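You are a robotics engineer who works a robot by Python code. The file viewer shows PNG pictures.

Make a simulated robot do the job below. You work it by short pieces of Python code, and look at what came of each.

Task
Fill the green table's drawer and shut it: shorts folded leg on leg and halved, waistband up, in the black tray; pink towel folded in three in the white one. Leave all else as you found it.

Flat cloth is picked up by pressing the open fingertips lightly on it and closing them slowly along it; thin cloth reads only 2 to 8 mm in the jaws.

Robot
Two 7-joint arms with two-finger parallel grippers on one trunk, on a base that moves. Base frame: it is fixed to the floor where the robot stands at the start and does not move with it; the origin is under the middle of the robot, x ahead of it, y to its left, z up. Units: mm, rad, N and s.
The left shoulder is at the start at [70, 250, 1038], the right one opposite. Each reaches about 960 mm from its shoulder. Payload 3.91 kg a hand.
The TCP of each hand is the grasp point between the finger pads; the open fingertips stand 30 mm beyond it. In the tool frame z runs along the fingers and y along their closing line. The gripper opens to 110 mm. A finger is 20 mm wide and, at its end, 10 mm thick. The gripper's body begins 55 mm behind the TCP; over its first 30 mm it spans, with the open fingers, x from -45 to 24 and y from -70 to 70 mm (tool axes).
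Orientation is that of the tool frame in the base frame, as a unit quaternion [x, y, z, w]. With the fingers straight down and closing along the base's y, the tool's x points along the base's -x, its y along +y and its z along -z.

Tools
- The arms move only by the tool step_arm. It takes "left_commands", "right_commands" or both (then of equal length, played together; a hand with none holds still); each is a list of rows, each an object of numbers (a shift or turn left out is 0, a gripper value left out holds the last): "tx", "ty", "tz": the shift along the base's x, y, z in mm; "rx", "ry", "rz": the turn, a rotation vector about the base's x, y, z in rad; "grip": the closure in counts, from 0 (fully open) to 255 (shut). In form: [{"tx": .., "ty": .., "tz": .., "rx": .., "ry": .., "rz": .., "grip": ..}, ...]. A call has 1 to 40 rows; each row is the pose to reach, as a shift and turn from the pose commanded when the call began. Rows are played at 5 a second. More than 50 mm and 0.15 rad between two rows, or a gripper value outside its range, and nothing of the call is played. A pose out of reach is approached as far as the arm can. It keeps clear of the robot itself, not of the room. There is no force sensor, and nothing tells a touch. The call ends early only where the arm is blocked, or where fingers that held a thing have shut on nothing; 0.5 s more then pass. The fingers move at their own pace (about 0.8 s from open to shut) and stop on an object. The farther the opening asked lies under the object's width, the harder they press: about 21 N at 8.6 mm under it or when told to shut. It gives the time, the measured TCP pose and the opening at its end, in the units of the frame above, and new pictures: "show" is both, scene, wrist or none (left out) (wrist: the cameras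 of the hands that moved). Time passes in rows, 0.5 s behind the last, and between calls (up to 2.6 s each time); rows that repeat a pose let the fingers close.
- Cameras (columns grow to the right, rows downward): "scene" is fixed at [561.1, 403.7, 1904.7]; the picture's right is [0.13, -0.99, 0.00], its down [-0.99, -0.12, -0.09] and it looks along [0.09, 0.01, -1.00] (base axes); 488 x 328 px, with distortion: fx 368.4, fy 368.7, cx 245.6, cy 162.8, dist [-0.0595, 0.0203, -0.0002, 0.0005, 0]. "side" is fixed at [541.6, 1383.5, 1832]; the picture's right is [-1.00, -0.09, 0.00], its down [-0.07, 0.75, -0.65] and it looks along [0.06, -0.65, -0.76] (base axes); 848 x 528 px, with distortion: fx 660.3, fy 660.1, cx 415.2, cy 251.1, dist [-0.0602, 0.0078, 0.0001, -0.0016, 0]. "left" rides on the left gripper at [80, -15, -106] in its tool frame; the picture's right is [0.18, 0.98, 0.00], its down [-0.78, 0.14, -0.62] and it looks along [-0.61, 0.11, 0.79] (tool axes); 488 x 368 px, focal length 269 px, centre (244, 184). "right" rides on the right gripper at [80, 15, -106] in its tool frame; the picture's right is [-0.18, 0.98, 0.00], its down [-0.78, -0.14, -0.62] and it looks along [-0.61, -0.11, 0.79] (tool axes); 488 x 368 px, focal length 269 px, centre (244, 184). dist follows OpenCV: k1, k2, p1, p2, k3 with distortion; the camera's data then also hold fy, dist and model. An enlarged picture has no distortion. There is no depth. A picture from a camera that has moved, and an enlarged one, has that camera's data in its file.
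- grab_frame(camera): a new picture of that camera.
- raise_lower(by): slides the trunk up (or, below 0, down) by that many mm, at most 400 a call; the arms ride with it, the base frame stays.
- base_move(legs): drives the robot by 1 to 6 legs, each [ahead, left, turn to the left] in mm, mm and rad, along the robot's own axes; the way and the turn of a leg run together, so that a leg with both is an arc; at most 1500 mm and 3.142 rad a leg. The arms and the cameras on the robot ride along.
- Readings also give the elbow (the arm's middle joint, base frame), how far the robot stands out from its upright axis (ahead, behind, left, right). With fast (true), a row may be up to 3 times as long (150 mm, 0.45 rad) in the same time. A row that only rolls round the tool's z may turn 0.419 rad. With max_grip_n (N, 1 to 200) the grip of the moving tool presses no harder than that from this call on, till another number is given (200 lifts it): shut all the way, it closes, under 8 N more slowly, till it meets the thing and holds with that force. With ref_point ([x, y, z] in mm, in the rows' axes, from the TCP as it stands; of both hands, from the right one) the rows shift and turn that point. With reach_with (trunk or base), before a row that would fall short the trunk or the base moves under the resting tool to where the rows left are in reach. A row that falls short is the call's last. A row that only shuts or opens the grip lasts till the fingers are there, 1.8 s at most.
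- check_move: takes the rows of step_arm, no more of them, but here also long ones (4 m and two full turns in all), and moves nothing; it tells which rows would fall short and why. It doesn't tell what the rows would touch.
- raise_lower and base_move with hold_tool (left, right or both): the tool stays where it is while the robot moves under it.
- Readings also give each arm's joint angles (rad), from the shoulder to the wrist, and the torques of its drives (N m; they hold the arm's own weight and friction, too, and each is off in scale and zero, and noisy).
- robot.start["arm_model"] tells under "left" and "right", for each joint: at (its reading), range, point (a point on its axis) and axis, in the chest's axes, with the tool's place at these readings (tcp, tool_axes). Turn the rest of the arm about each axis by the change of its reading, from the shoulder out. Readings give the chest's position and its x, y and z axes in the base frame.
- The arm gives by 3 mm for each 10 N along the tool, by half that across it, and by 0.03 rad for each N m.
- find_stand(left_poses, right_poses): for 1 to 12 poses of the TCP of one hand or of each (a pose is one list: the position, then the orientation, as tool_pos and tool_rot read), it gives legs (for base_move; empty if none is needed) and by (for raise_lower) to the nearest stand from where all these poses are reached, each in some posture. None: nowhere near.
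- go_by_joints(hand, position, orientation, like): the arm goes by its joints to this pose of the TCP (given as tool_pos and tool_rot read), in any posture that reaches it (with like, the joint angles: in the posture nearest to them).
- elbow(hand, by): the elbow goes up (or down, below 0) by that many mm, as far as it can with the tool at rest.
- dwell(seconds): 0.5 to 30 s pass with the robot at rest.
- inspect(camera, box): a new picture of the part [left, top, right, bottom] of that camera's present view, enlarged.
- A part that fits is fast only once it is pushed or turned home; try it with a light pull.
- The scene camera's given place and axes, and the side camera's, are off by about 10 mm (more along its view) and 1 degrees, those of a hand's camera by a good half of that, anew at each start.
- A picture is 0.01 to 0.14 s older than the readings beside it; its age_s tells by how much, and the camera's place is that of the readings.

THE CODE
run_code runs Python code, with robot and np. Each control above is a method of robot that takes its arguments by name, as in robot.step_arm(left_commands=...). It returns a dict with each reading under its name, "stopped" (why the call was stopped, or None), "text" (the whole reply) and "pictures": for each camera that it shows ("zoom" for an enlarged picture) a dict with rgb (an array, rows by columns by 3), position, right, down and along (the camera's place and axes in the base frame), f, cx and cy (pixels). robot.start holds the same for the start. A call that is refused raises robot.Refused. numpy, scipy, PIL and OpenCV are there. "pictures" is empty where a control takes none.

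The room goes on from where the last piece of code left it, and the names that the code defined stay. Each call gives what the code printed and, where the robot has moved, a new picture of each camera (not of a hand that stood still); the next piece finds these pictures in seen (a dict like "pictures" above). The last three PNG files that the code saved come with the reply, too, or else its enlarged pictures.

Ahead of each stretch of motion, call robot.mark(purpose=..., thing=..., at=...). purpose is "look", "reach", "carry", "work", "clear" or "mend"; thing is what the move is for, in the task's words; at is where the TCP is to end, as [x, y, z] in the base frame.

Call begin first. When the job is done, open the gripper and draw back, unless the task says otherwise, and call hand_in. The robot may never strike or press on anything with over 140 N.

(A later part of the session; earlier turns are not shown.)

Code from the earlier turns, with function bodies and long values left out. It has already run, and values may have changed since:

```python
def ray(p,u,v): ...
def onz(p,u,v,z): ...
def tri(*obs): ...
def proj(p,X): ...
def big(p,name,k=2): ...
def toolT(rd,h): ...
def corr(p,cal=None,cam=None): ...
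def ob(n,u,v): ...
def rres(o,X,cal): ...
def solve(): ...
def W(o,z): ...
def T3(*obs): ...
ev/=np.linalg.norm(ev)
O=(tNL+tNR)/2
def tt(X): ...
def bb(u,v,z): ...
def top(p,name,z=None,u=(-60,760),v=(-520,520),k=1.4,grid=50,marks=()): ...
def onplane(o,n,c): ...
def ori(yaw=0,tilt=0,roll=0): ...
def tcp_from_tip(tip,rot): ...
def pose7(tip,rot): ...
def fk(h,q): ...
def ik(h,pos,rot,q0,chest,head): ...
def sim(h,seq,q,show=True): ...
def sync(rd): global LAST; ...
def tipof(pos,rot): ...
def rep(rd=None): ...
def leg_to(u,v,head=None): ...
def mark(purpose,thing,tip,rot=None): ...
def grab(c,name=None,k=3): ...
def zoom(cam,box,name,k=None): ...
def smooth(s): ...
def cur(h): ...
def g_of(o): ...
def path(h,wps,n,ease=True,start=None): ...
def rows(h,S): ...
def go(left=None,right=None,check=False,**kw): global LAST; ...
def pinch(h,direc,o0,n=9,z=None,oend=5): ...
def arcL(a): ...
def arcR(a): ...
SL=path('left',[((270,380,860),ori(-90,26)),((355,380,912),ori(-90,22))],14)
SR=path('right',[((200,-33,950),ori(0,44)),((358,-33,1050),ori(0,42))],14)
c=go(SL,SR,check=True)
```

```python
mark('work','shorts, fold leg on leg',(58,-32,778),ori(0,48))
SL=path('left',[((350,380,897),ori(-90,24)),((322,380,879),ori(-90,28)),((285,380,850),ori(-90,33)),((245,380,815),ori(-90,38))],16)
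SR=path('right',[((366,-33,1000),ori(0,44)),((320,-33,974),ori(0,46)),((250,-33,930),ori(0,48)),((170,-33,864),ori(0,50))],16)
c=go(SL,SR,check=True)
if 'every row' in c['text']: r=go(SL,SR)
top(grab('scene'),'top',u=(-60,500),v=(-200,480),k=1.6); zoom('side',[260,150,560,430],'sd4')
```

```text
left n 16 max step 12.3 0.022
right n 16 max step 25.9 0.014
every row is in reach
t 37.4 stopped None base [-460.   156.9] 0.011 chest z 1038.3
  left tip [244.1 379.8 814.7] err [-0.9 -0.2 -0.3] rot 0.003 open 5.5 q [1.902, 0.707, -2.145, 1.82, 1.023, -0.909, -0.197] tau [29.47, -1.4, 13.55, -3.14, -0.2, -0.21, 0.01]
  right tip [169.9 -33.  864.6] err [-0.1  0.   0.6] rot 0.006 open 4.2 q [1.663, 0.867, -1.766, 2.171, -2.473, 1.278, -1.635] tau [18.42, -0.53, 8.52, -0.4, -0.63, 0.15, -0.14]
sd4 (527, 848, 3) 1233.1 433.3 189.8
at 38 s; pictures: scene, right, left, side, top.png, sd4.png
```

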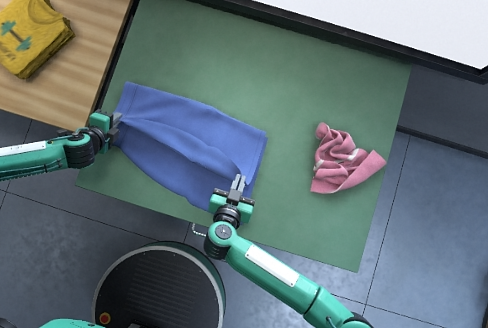

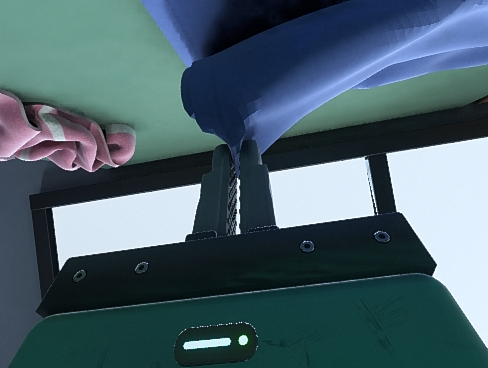

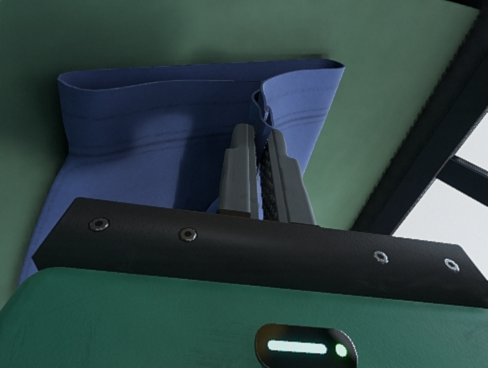

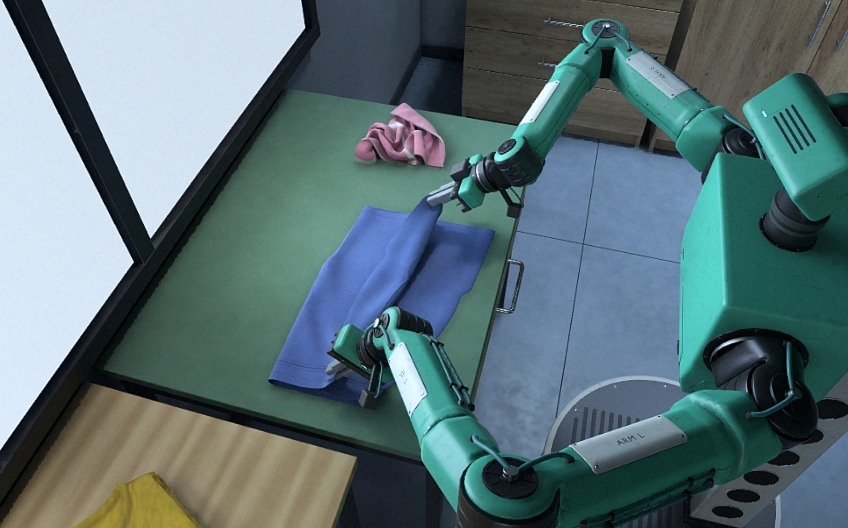

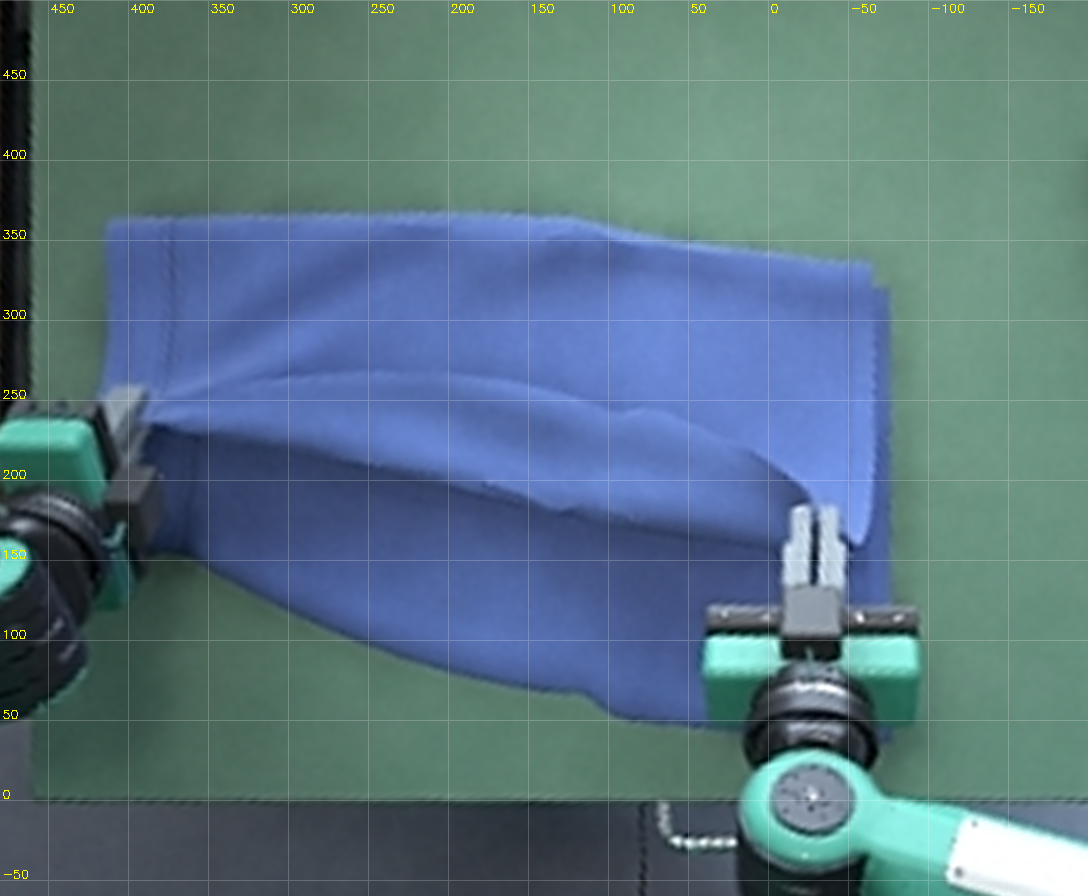

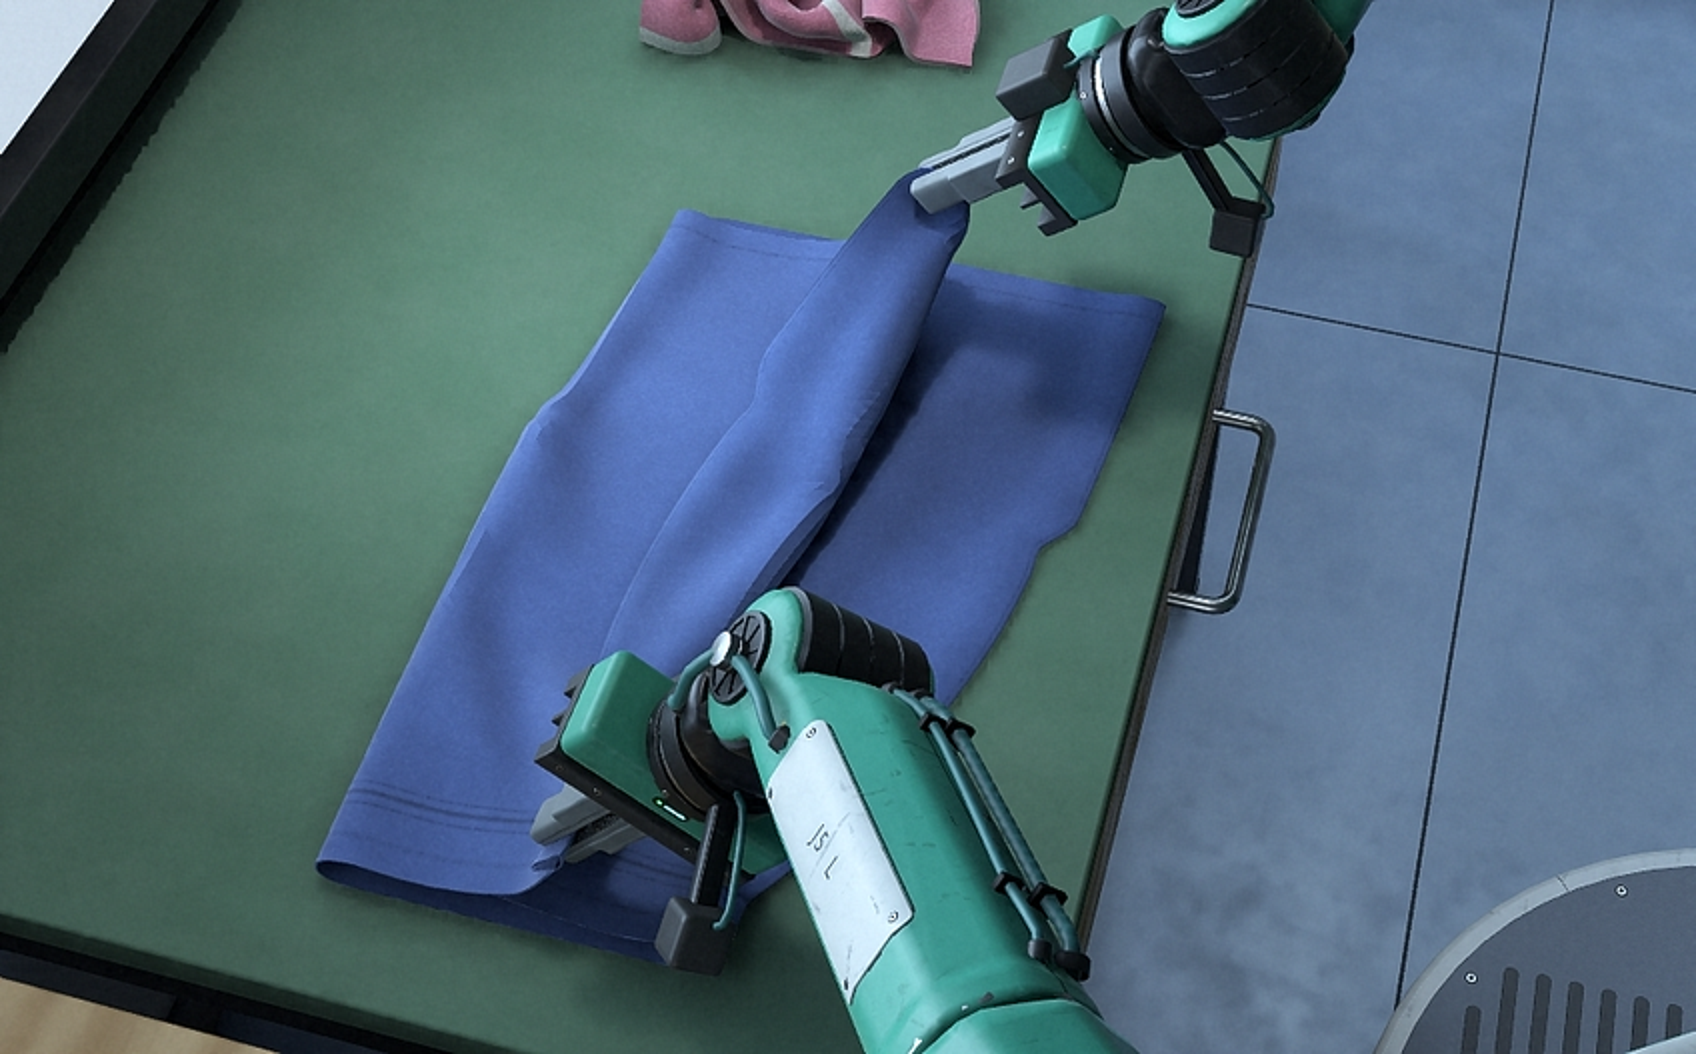

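```python
SL=path('left',[((220,379,797),ori(-90,40)),((194,378,784),ori(-90,42))],10)
SR=path('right',[((100,-37,810),ori(0,50)),((45,-42,782),ori(0,48))],10)
c=go(SL,SR,check=True)
if 'every row' in c['text']: r=go(SL,SR)
top(grab('scene'),'top',u=(-60,500),v=(-200,480),k=1.6); zoom('side',[260,170,560,430],'sd4')
```

```text
left n 10 max step 7.6 0.009
right n 10 max step 18.6 0.01
every row is in reach
t 40.2 stopped None base [-460.   156.9] 0.011 chest z 1037.0
  left tip [192.9 377.2 784.5] err [-1.1 -0.8  0.5] rot 0.004 open 5.5 q [1.857, 0.766, -2.176, 2.005, 0.754, -0.969, 0.031] tau [27.13, -0.68, 12.25, -2.67, -0.25, -0.6, -0.04]
  right tip [ 45.6 -41.6 782.9] err [0.6 0.4 0.9] rot 0.006 open 4.4 q [1.503, 0.942, -1.906, 2.466, -2.765, 1.433, -1.412] tau [13.49, 1.29, 5.71, 1.93, -0.13, 0.81, -0.16]
sd4 (527, 848, 3) 1328.0 434.0 163.9
at 40 s; pictures: scene, right, left, side, top.png, sd4.png
```

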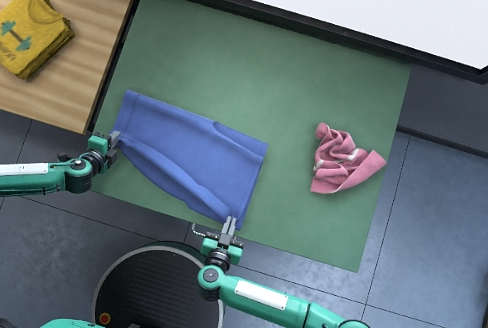

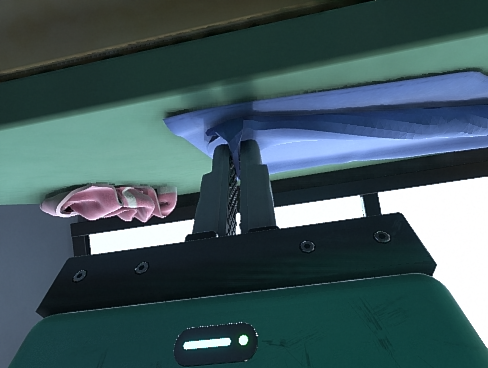

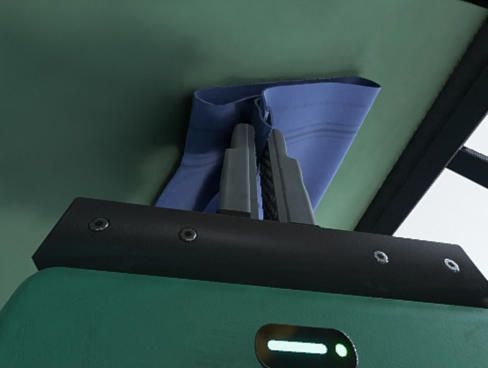

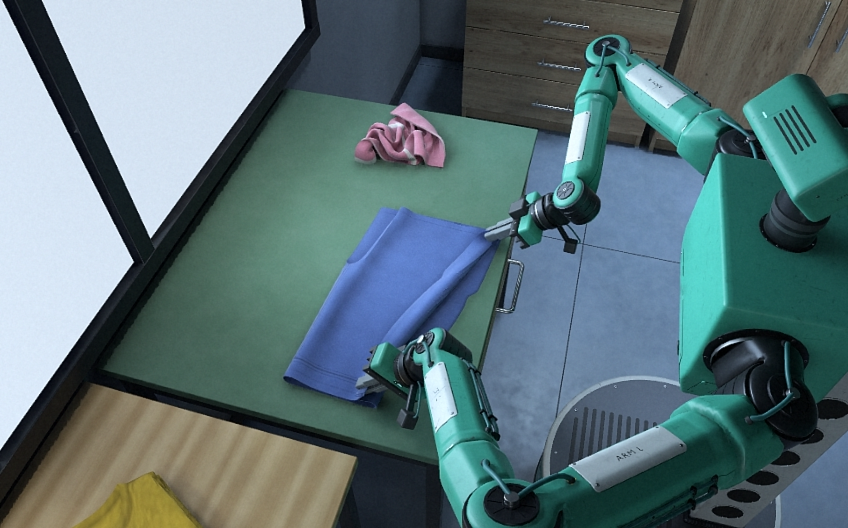

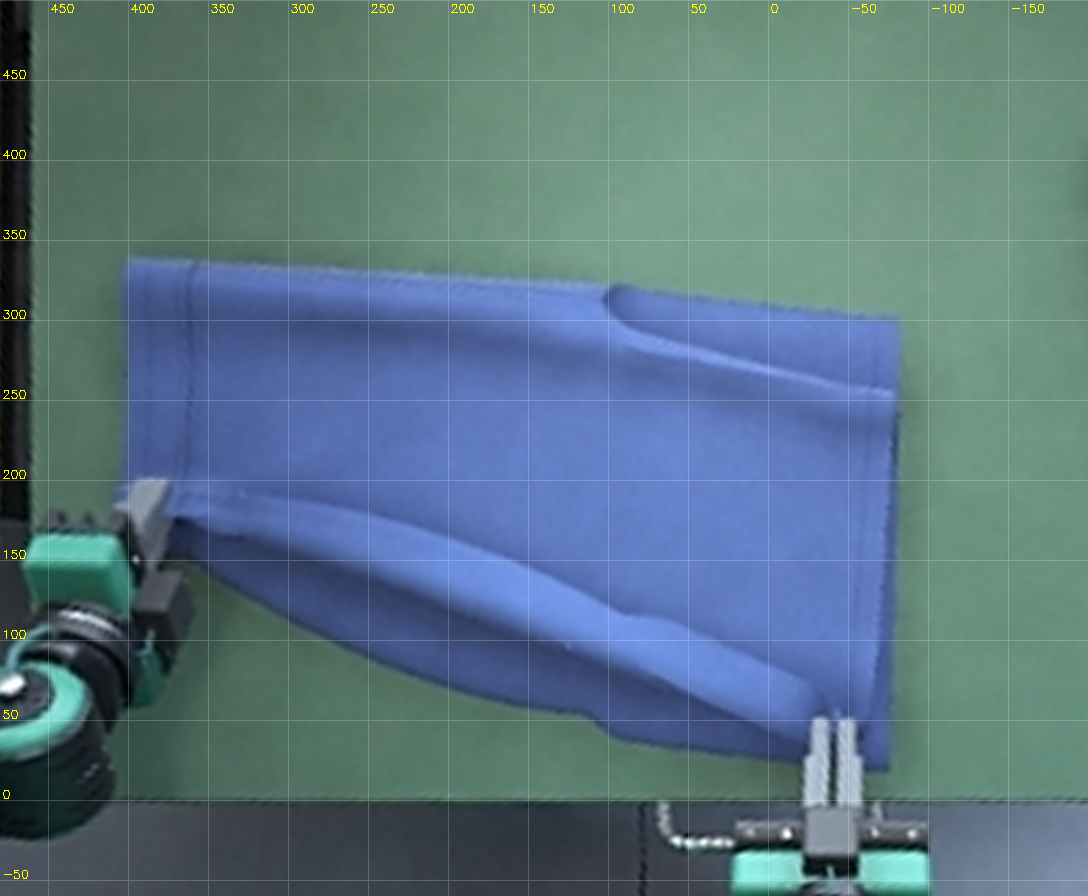

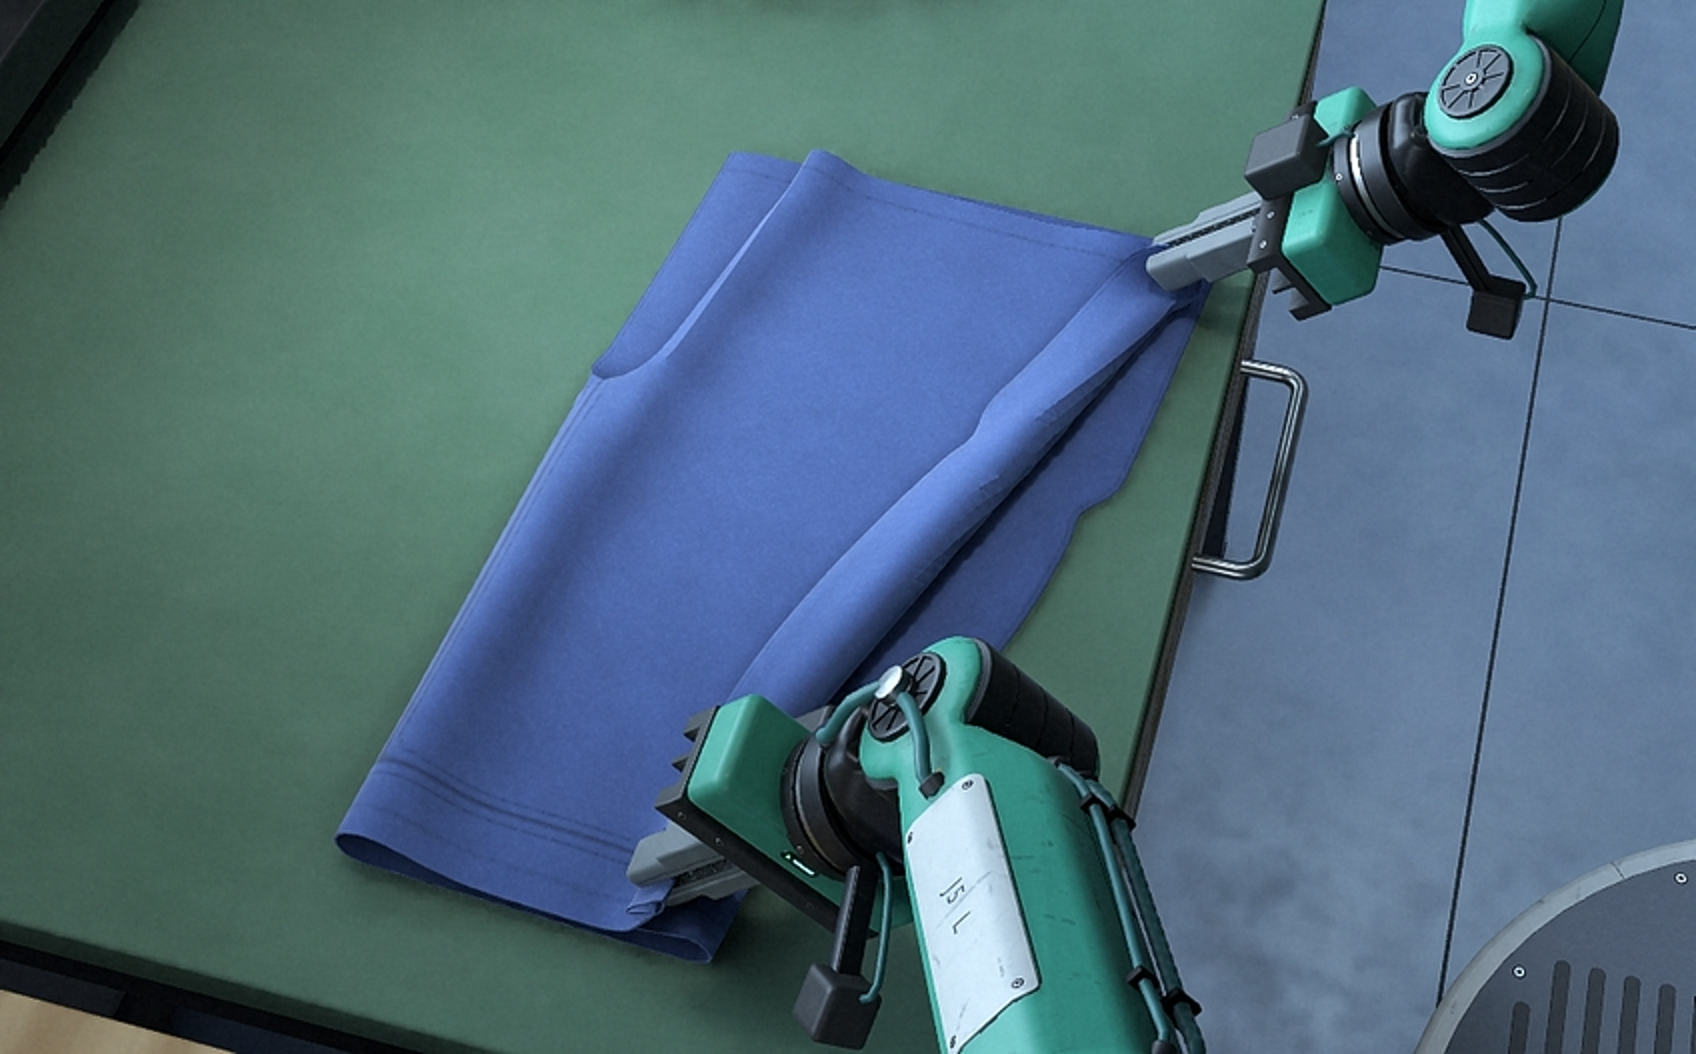

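```python
mark('mend','shorts, lay the top leg again',(92,-42,784),ori(0,48))
SL=path('left',[((260,379,850),ori(-90,34)),((347,379,908),ori(-90,26))],12)
SR=path('right',[((170,-42,920),ori(0,48)),((343,-42,1022),ori(0,46))],12)
SL+=path('left',[((342,379,895),ori(-90,27)),((314,379,878),ori(-90,30)),((278,379,849),ori(-90,34)),((240,379,812),ori(-90,39))],15,start=SL[-1])
SR+=path('right',[((338,-42,995),ori(0,46)),((292,-42,968),ori(0,47)),((222,-42,922),ori(0,49)),((148,-42,850),ori(0,50))],15,start=SR[-1])
c=go(SL,SR,check=True)
if 'every row' in c['text']: r=go(SL,SR)
top(grab('scene'),'top',u=(-60,500),v=(-200,480),k=1.6); zoom('side',[260,170,560,430],'sd4')
```

```text
left n 27 max step 21.1 0.03
right n 27 max step 39.4 0.009
every row is in reach
t 46.0 stopped None base [-460.   156.9] 0.011 chest z 1038.5
  left tip [239.2 378.7 812.2] err [-0.8 -0.3  0.2] rot 0.004 open 5.5 q [1.916, 0.702, -2.176, 1.845, 0.984, -0.901, -0.145] tau [29.09, -2.79, 13.05, -3.41, -0.19, -0.23, 0.03]
  right tip [147.8 -42.1 850.5] err [-0.2 -0.1  0.5] rot 0.003 open 4.4 q [1.637, 0.909, -1.787, 2.238, -2.534, 1.293, -1.599] tau [16.71, -0.83, 8.01, -0.21, -0.63, 0.23, -0.14]
sd4 (527, 848, 3) 1328.0 434.0 163.9
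at 46 s; pictures: scene, right, left, side, top.png, sd4.png
```

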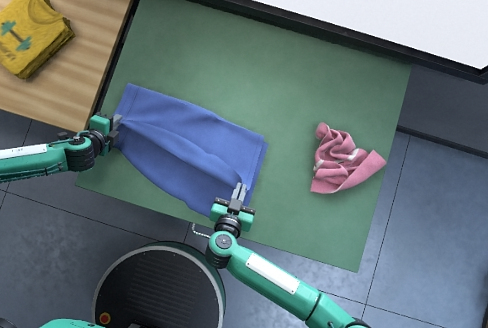

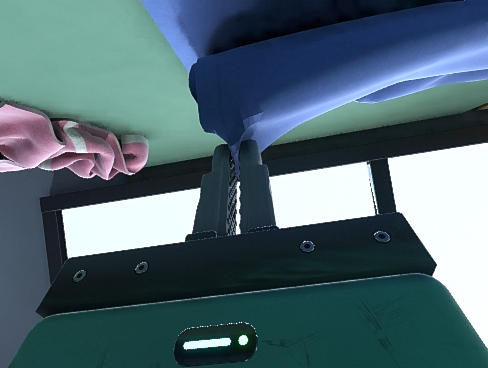

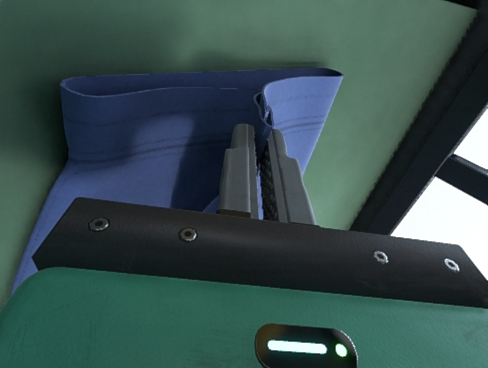

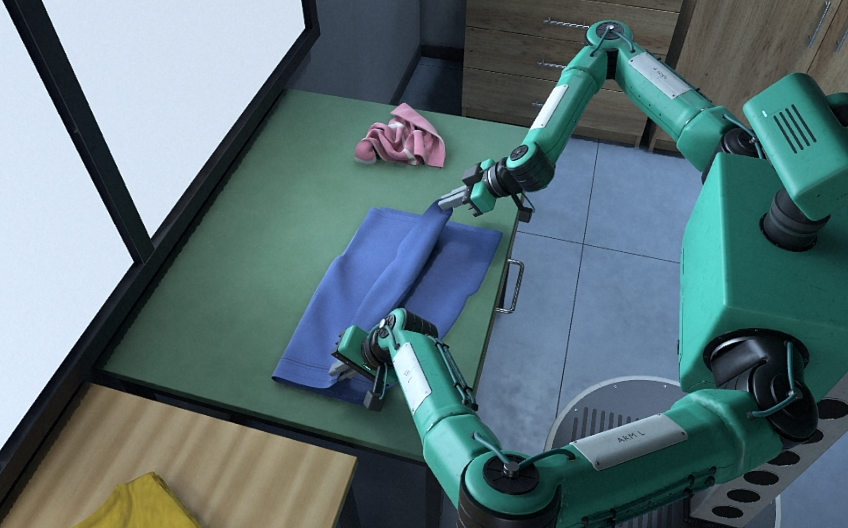

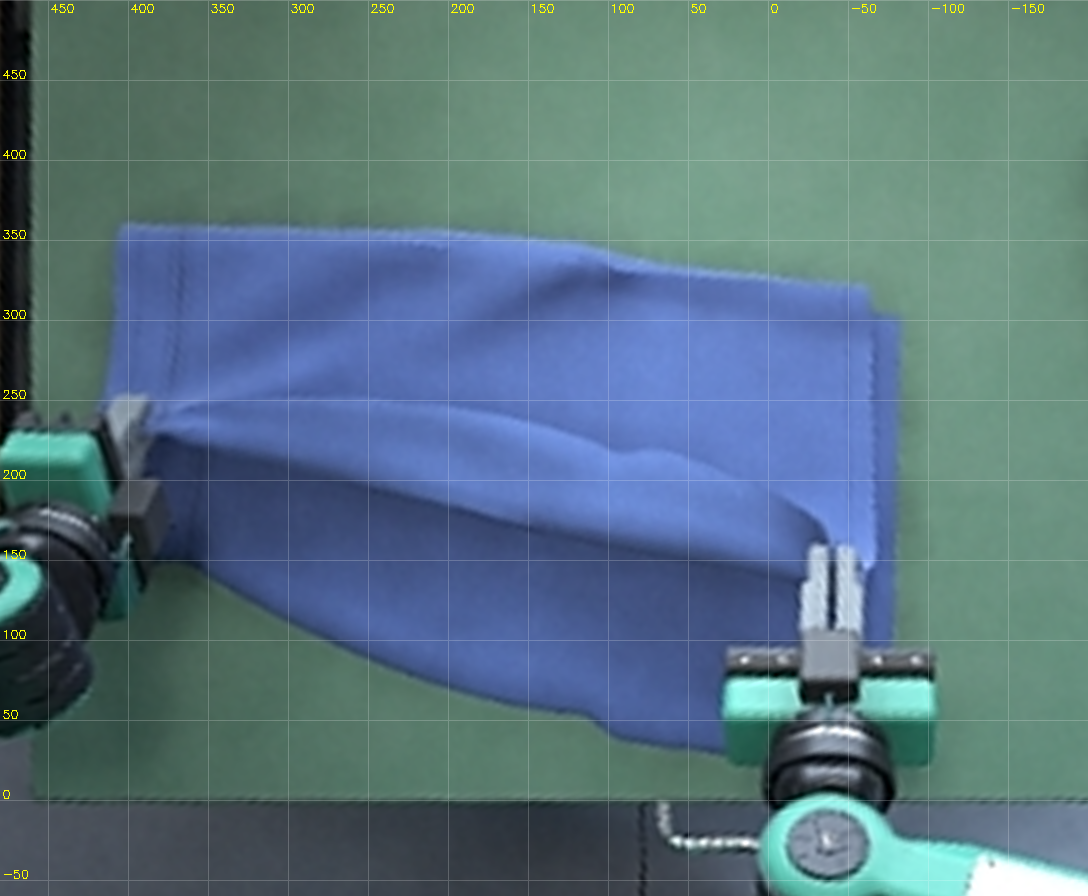

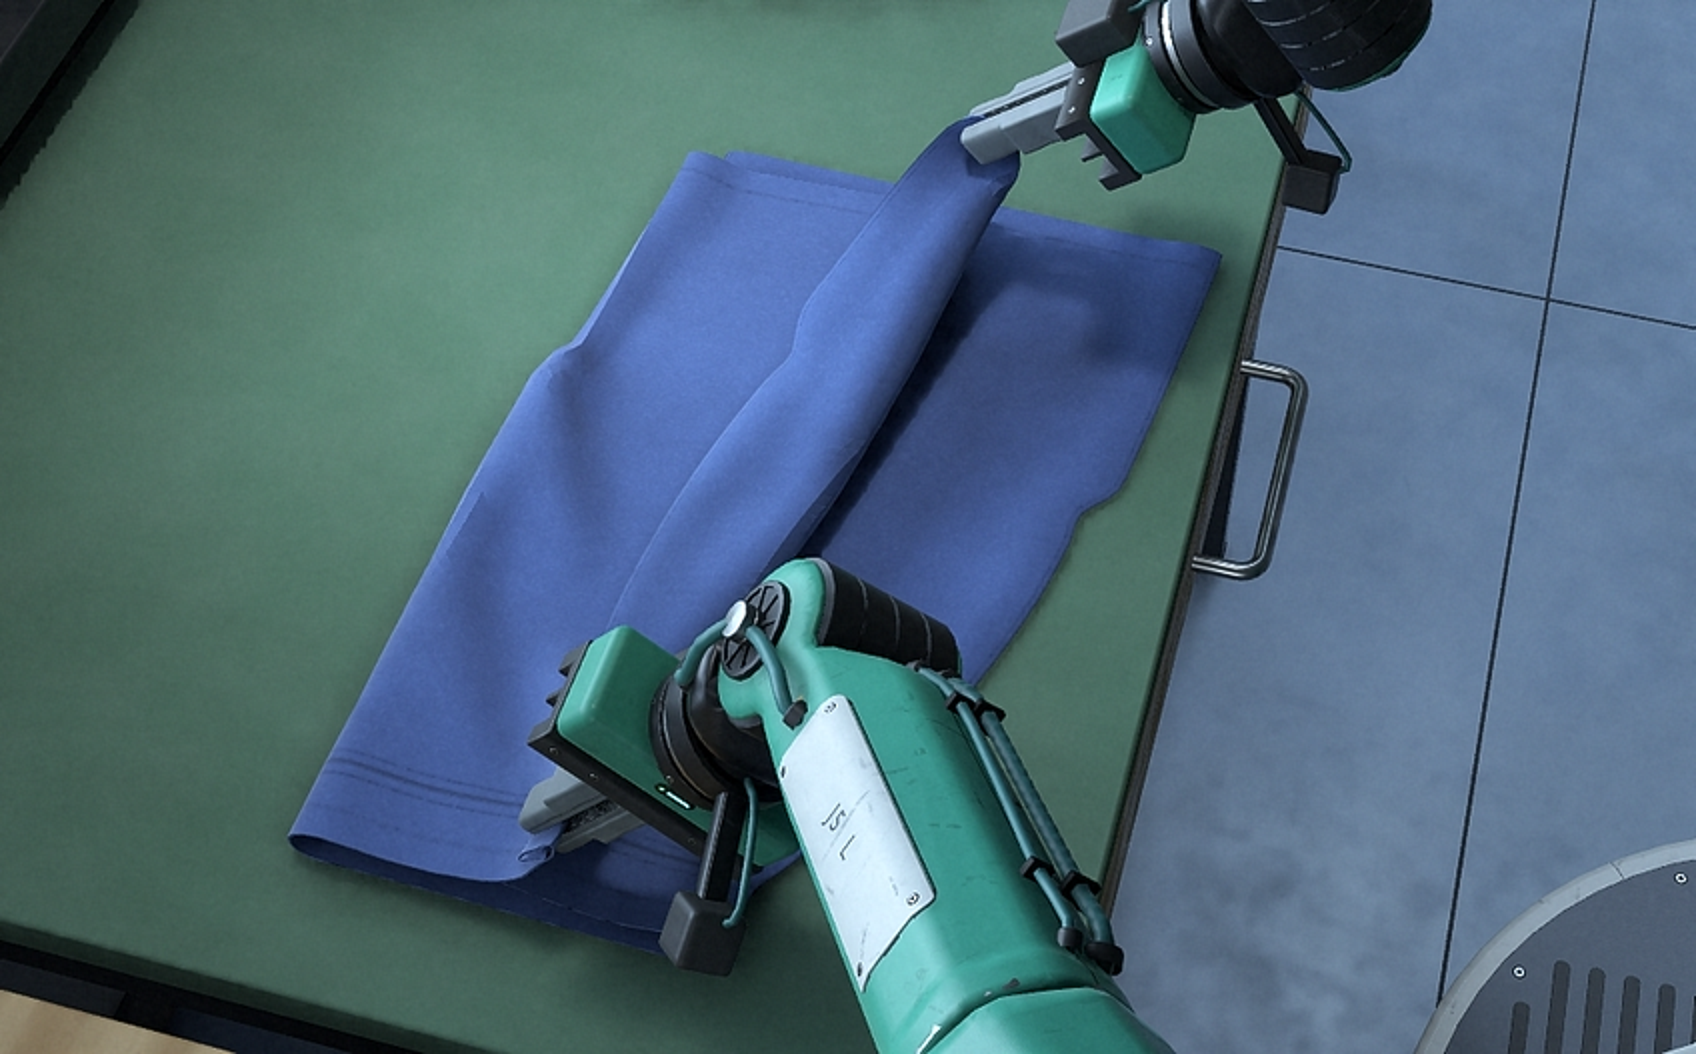

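```python
SL=path('left',[((209,376,784),ori(-90,42))],6)
SR=path('right',[((97,-48,782),ori(0,50))],6)
r=go(SL,SR)
top(grab('scene'),'top',u=(-60,500),v=(-200,480),k=1.6); zoom('side',[260,170,560,430],'sd4')
```

```text
t 48.1 stopped None base [-460.   156.9] 0.011 chest z 1038.7
  left tip [208.4 375.9 784.4] err [-0.6 -0.1  0.4] rot 0.004 open 5.5 q [1.859, 0.738, -2.189, 1.957, 0.77, -0.939, 0.028] tau [27.52, -2.43, 13.69, -1.95, -0.41, -0.31, 0.03]
  right tip [ 96.5 -47.7 782.6] err [-0.5  0.3  0.6] rot 0.004 open 4.4 q [1.487, 0.944, -1.864, 2.339, -2.766, 1.33, -1.478] tau [14.9, 1.17, 6.71, 1.68, -0.51, 0.32, -0.14]
sd4 (527, 848, 3) 1328.0 434.0 163.9
at 48 s; pictures: scene, right, left, side, top.png, sd4.png
```

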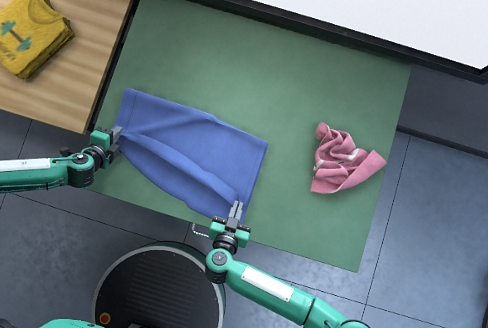

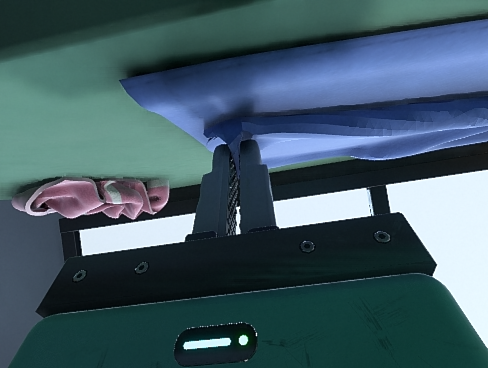

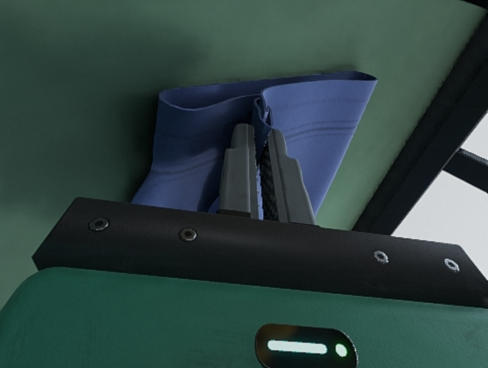

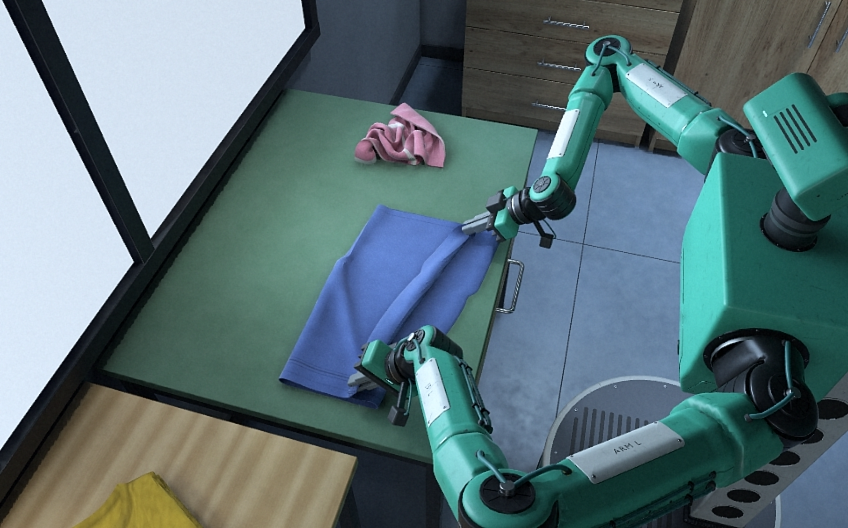

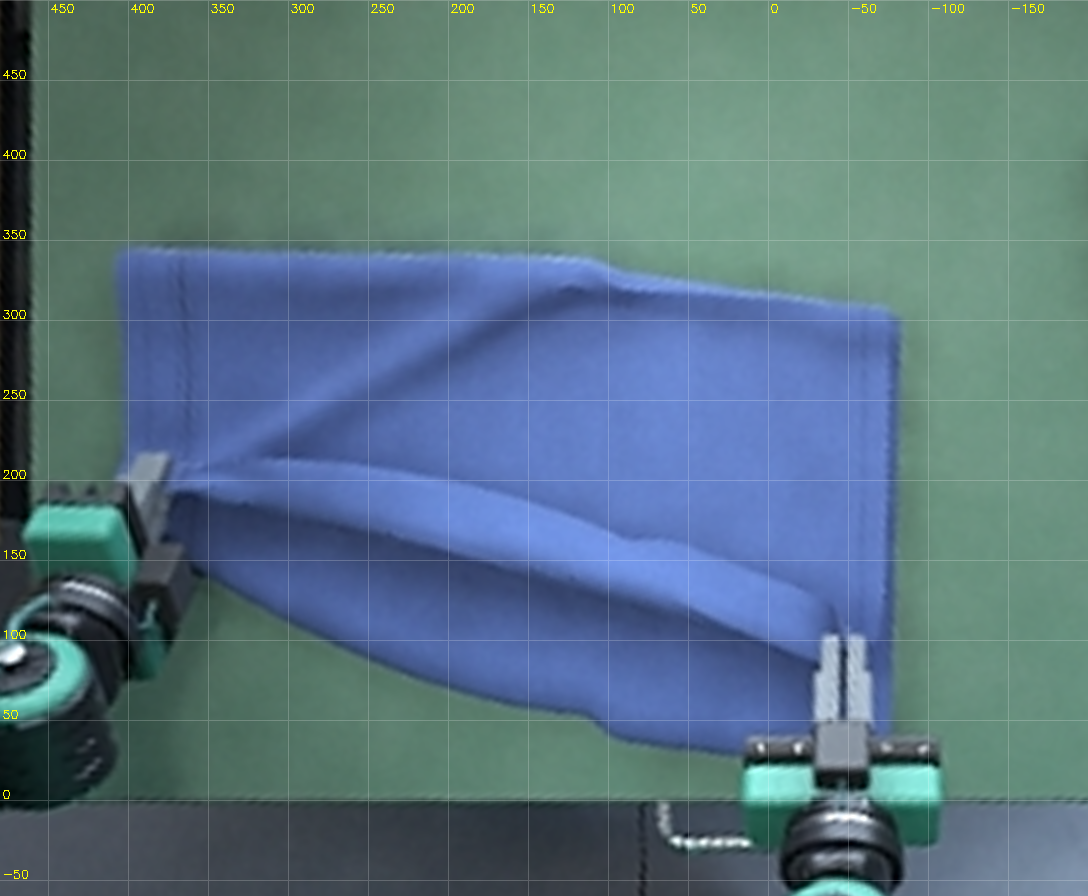

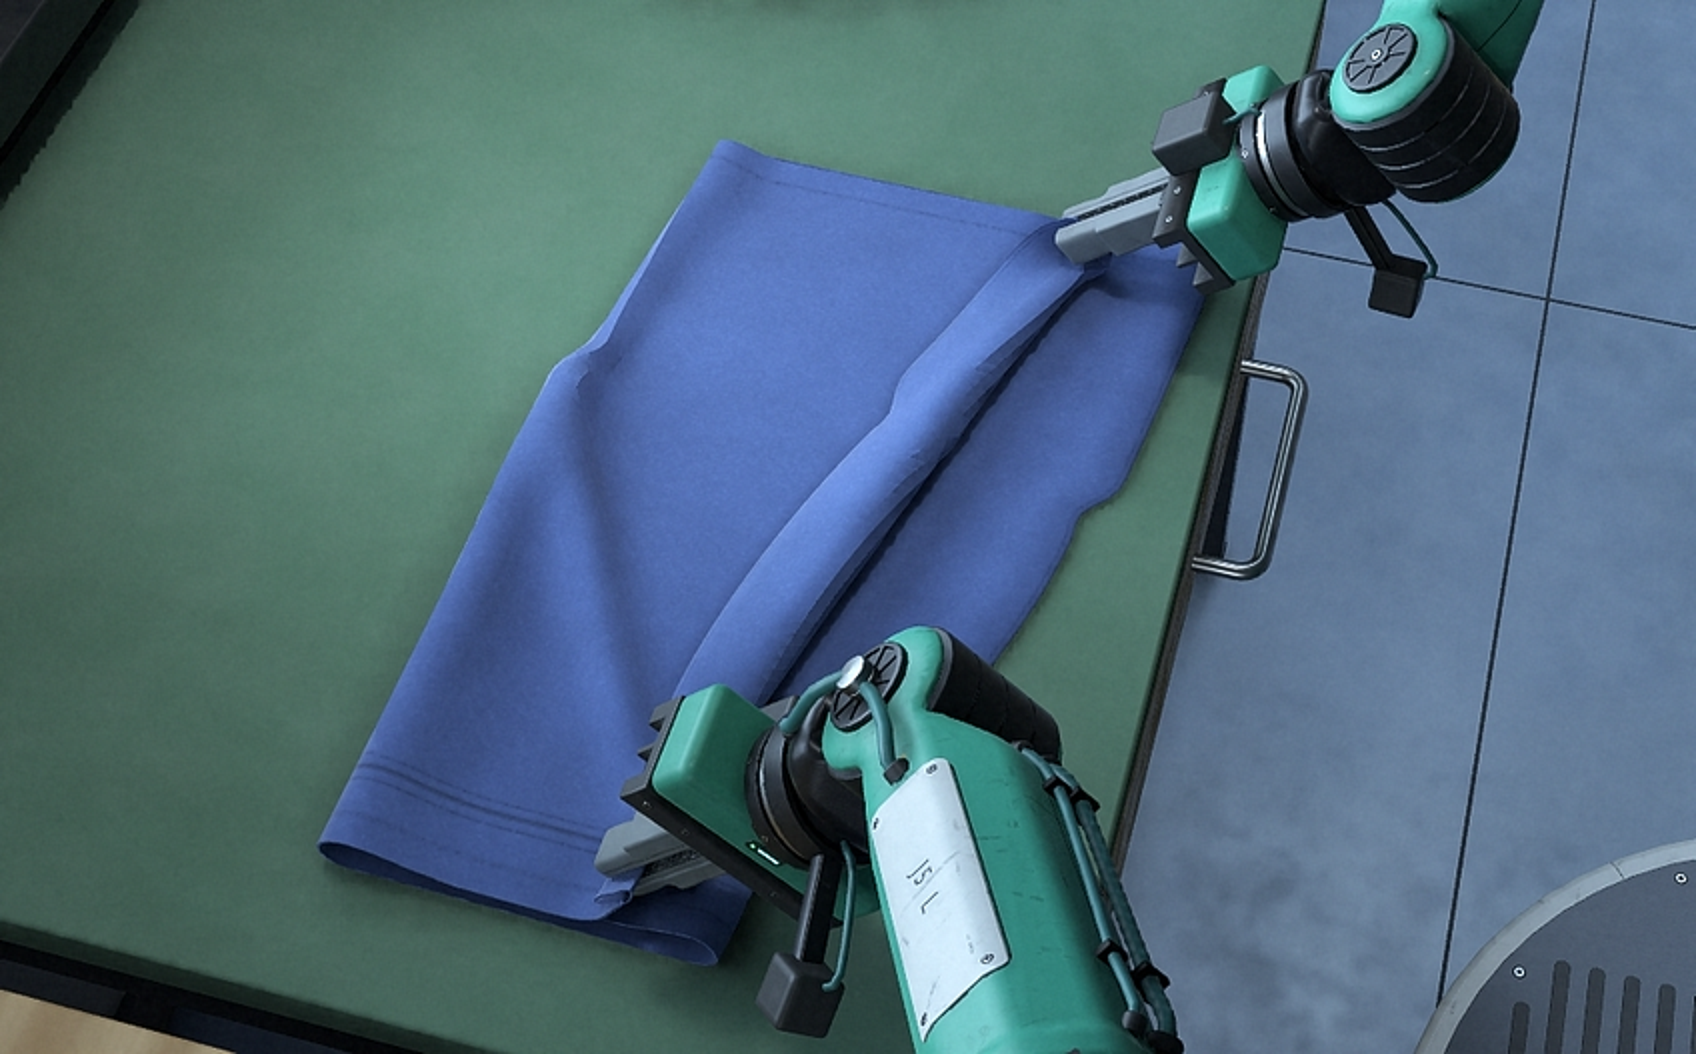

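```python
mark('clear','shorts',(140,376,830),ori(-90,35))
tl,rl_=cur('left'); tr,rr_=cur('right')
SL=[(tl+[-2,0,2],rl_,g_of(16)),(tl+[-6,0,5],rl_,g_of(28))]
SL+=path('left',[((165,376,789),ori(-90,40)),((135,378,825),ori(-90,32),50)],8,start=SL[-1])
SR=[(tr,rr_,255)]*3+[(tr+[-2,0,2],rr_,g_of(16)),(tr+[-6,0,5],rr_,g_of(32))]
SR+=path('right',[((70,-48,800),ori(0,46)),((50,-45,840),ori(0,38),50)],6,start=SR[-1])
c=go(SL,SR,check=True)
if 'every row' in c['text']: r=go(SL,SR)
top(grab('scene'),'top',u=(-60,500),v=(-200,480),k=1.6); zoom('side',[260,170,560,430],'sd4')
```

```text
left n 11 max step 13.0 0.039
right n 11 max step 14.3 0.044
every row is in reach
t 50.6 stopped None base [-460.   156.9] 0.011 chest z 1039.0
  left tip [134.8 377.7 825.6] err [-0.2 -0.3  0.6] rot 0.002 open 50.4 q [1.979, 0.826, -2.14, 2.117, 1.079, -1.061, -0.127] tau [24.44, -5.04, 12.83, -1.78, -0.3, -0.04, 0.13]
  right tip [ 49.8 -44.9 841. ] err [-0.2  0.1  1. ] rot 0.002 open 49.8 q [1.669, 0.969, -1.763, 2.429, -2.292, 1.419, -1.58] tau [14.54, -1.05, 7.21, -0.05, -0.59, 0.25, -0.03]
sd4 (527, 848, 3) 1328.0 434.0 163.9
at 51 s; pictures: scene, right, left, side, top.png, sd4.png
```

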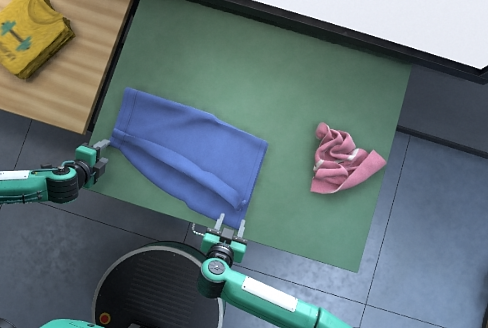

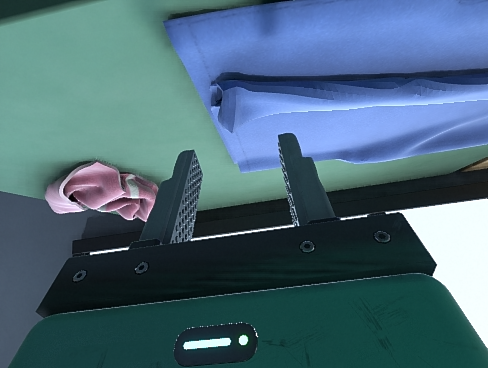

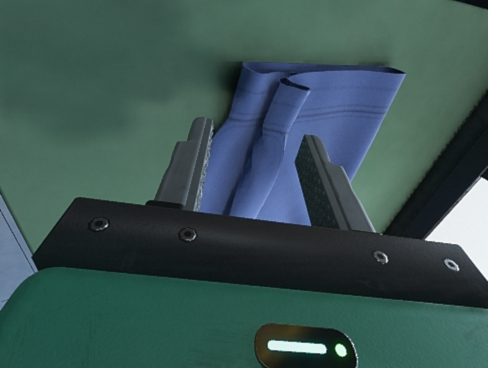

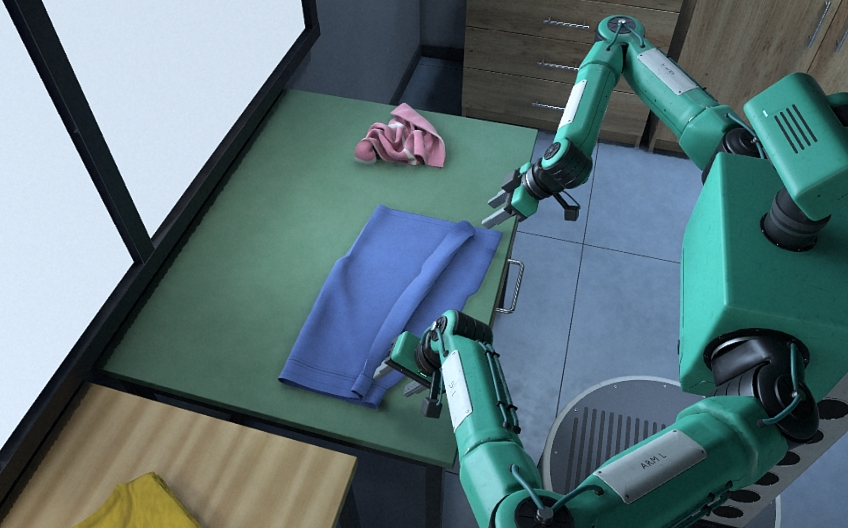

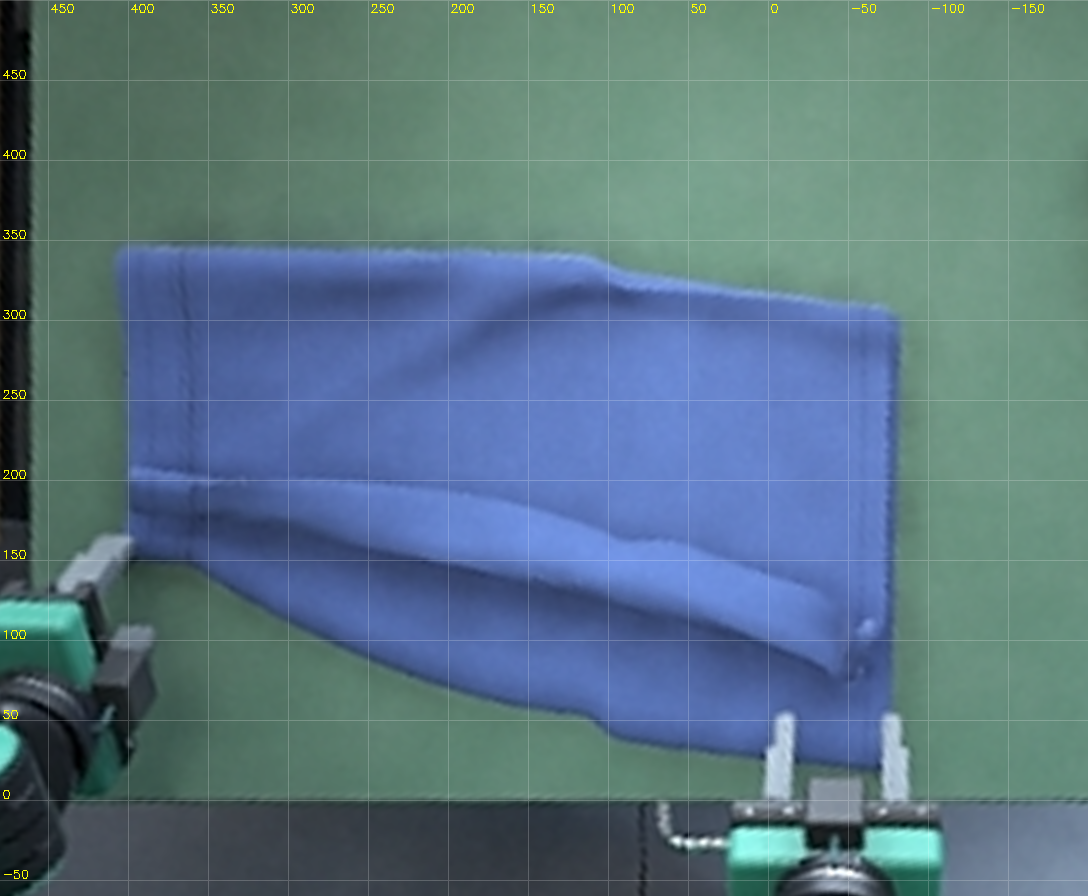

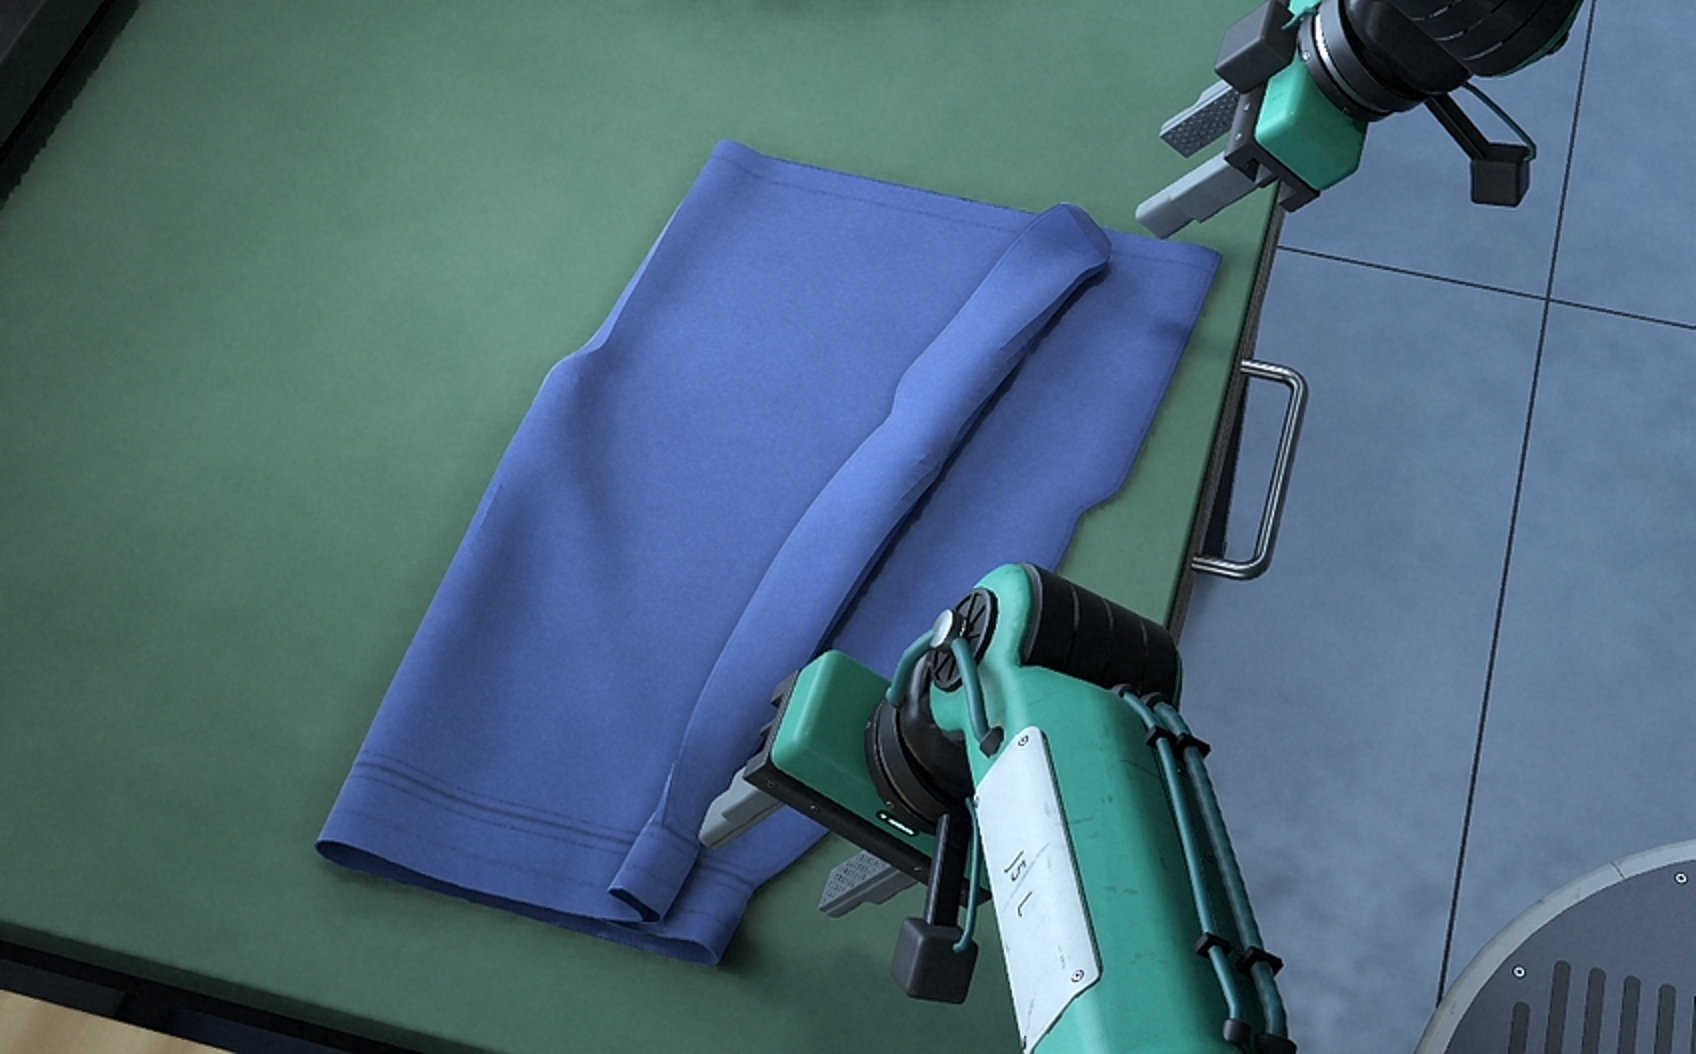

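```python
zoom('left',[190,40,410,205],'l5'); zoom('right',[150,0,370,165],'r5'); zoom('side',[400,200,510,290],'sd5')
```

```text
l5 (368, 488, 3) 597.2 119.8 320.4
r5 (368, 488, 3) 597.2 208.5 408.1
sd5 (527, 848, 3) 3858.2 190.9 299.0
at 51 s; pictures: l5.png, r5.png, sd5.png
```

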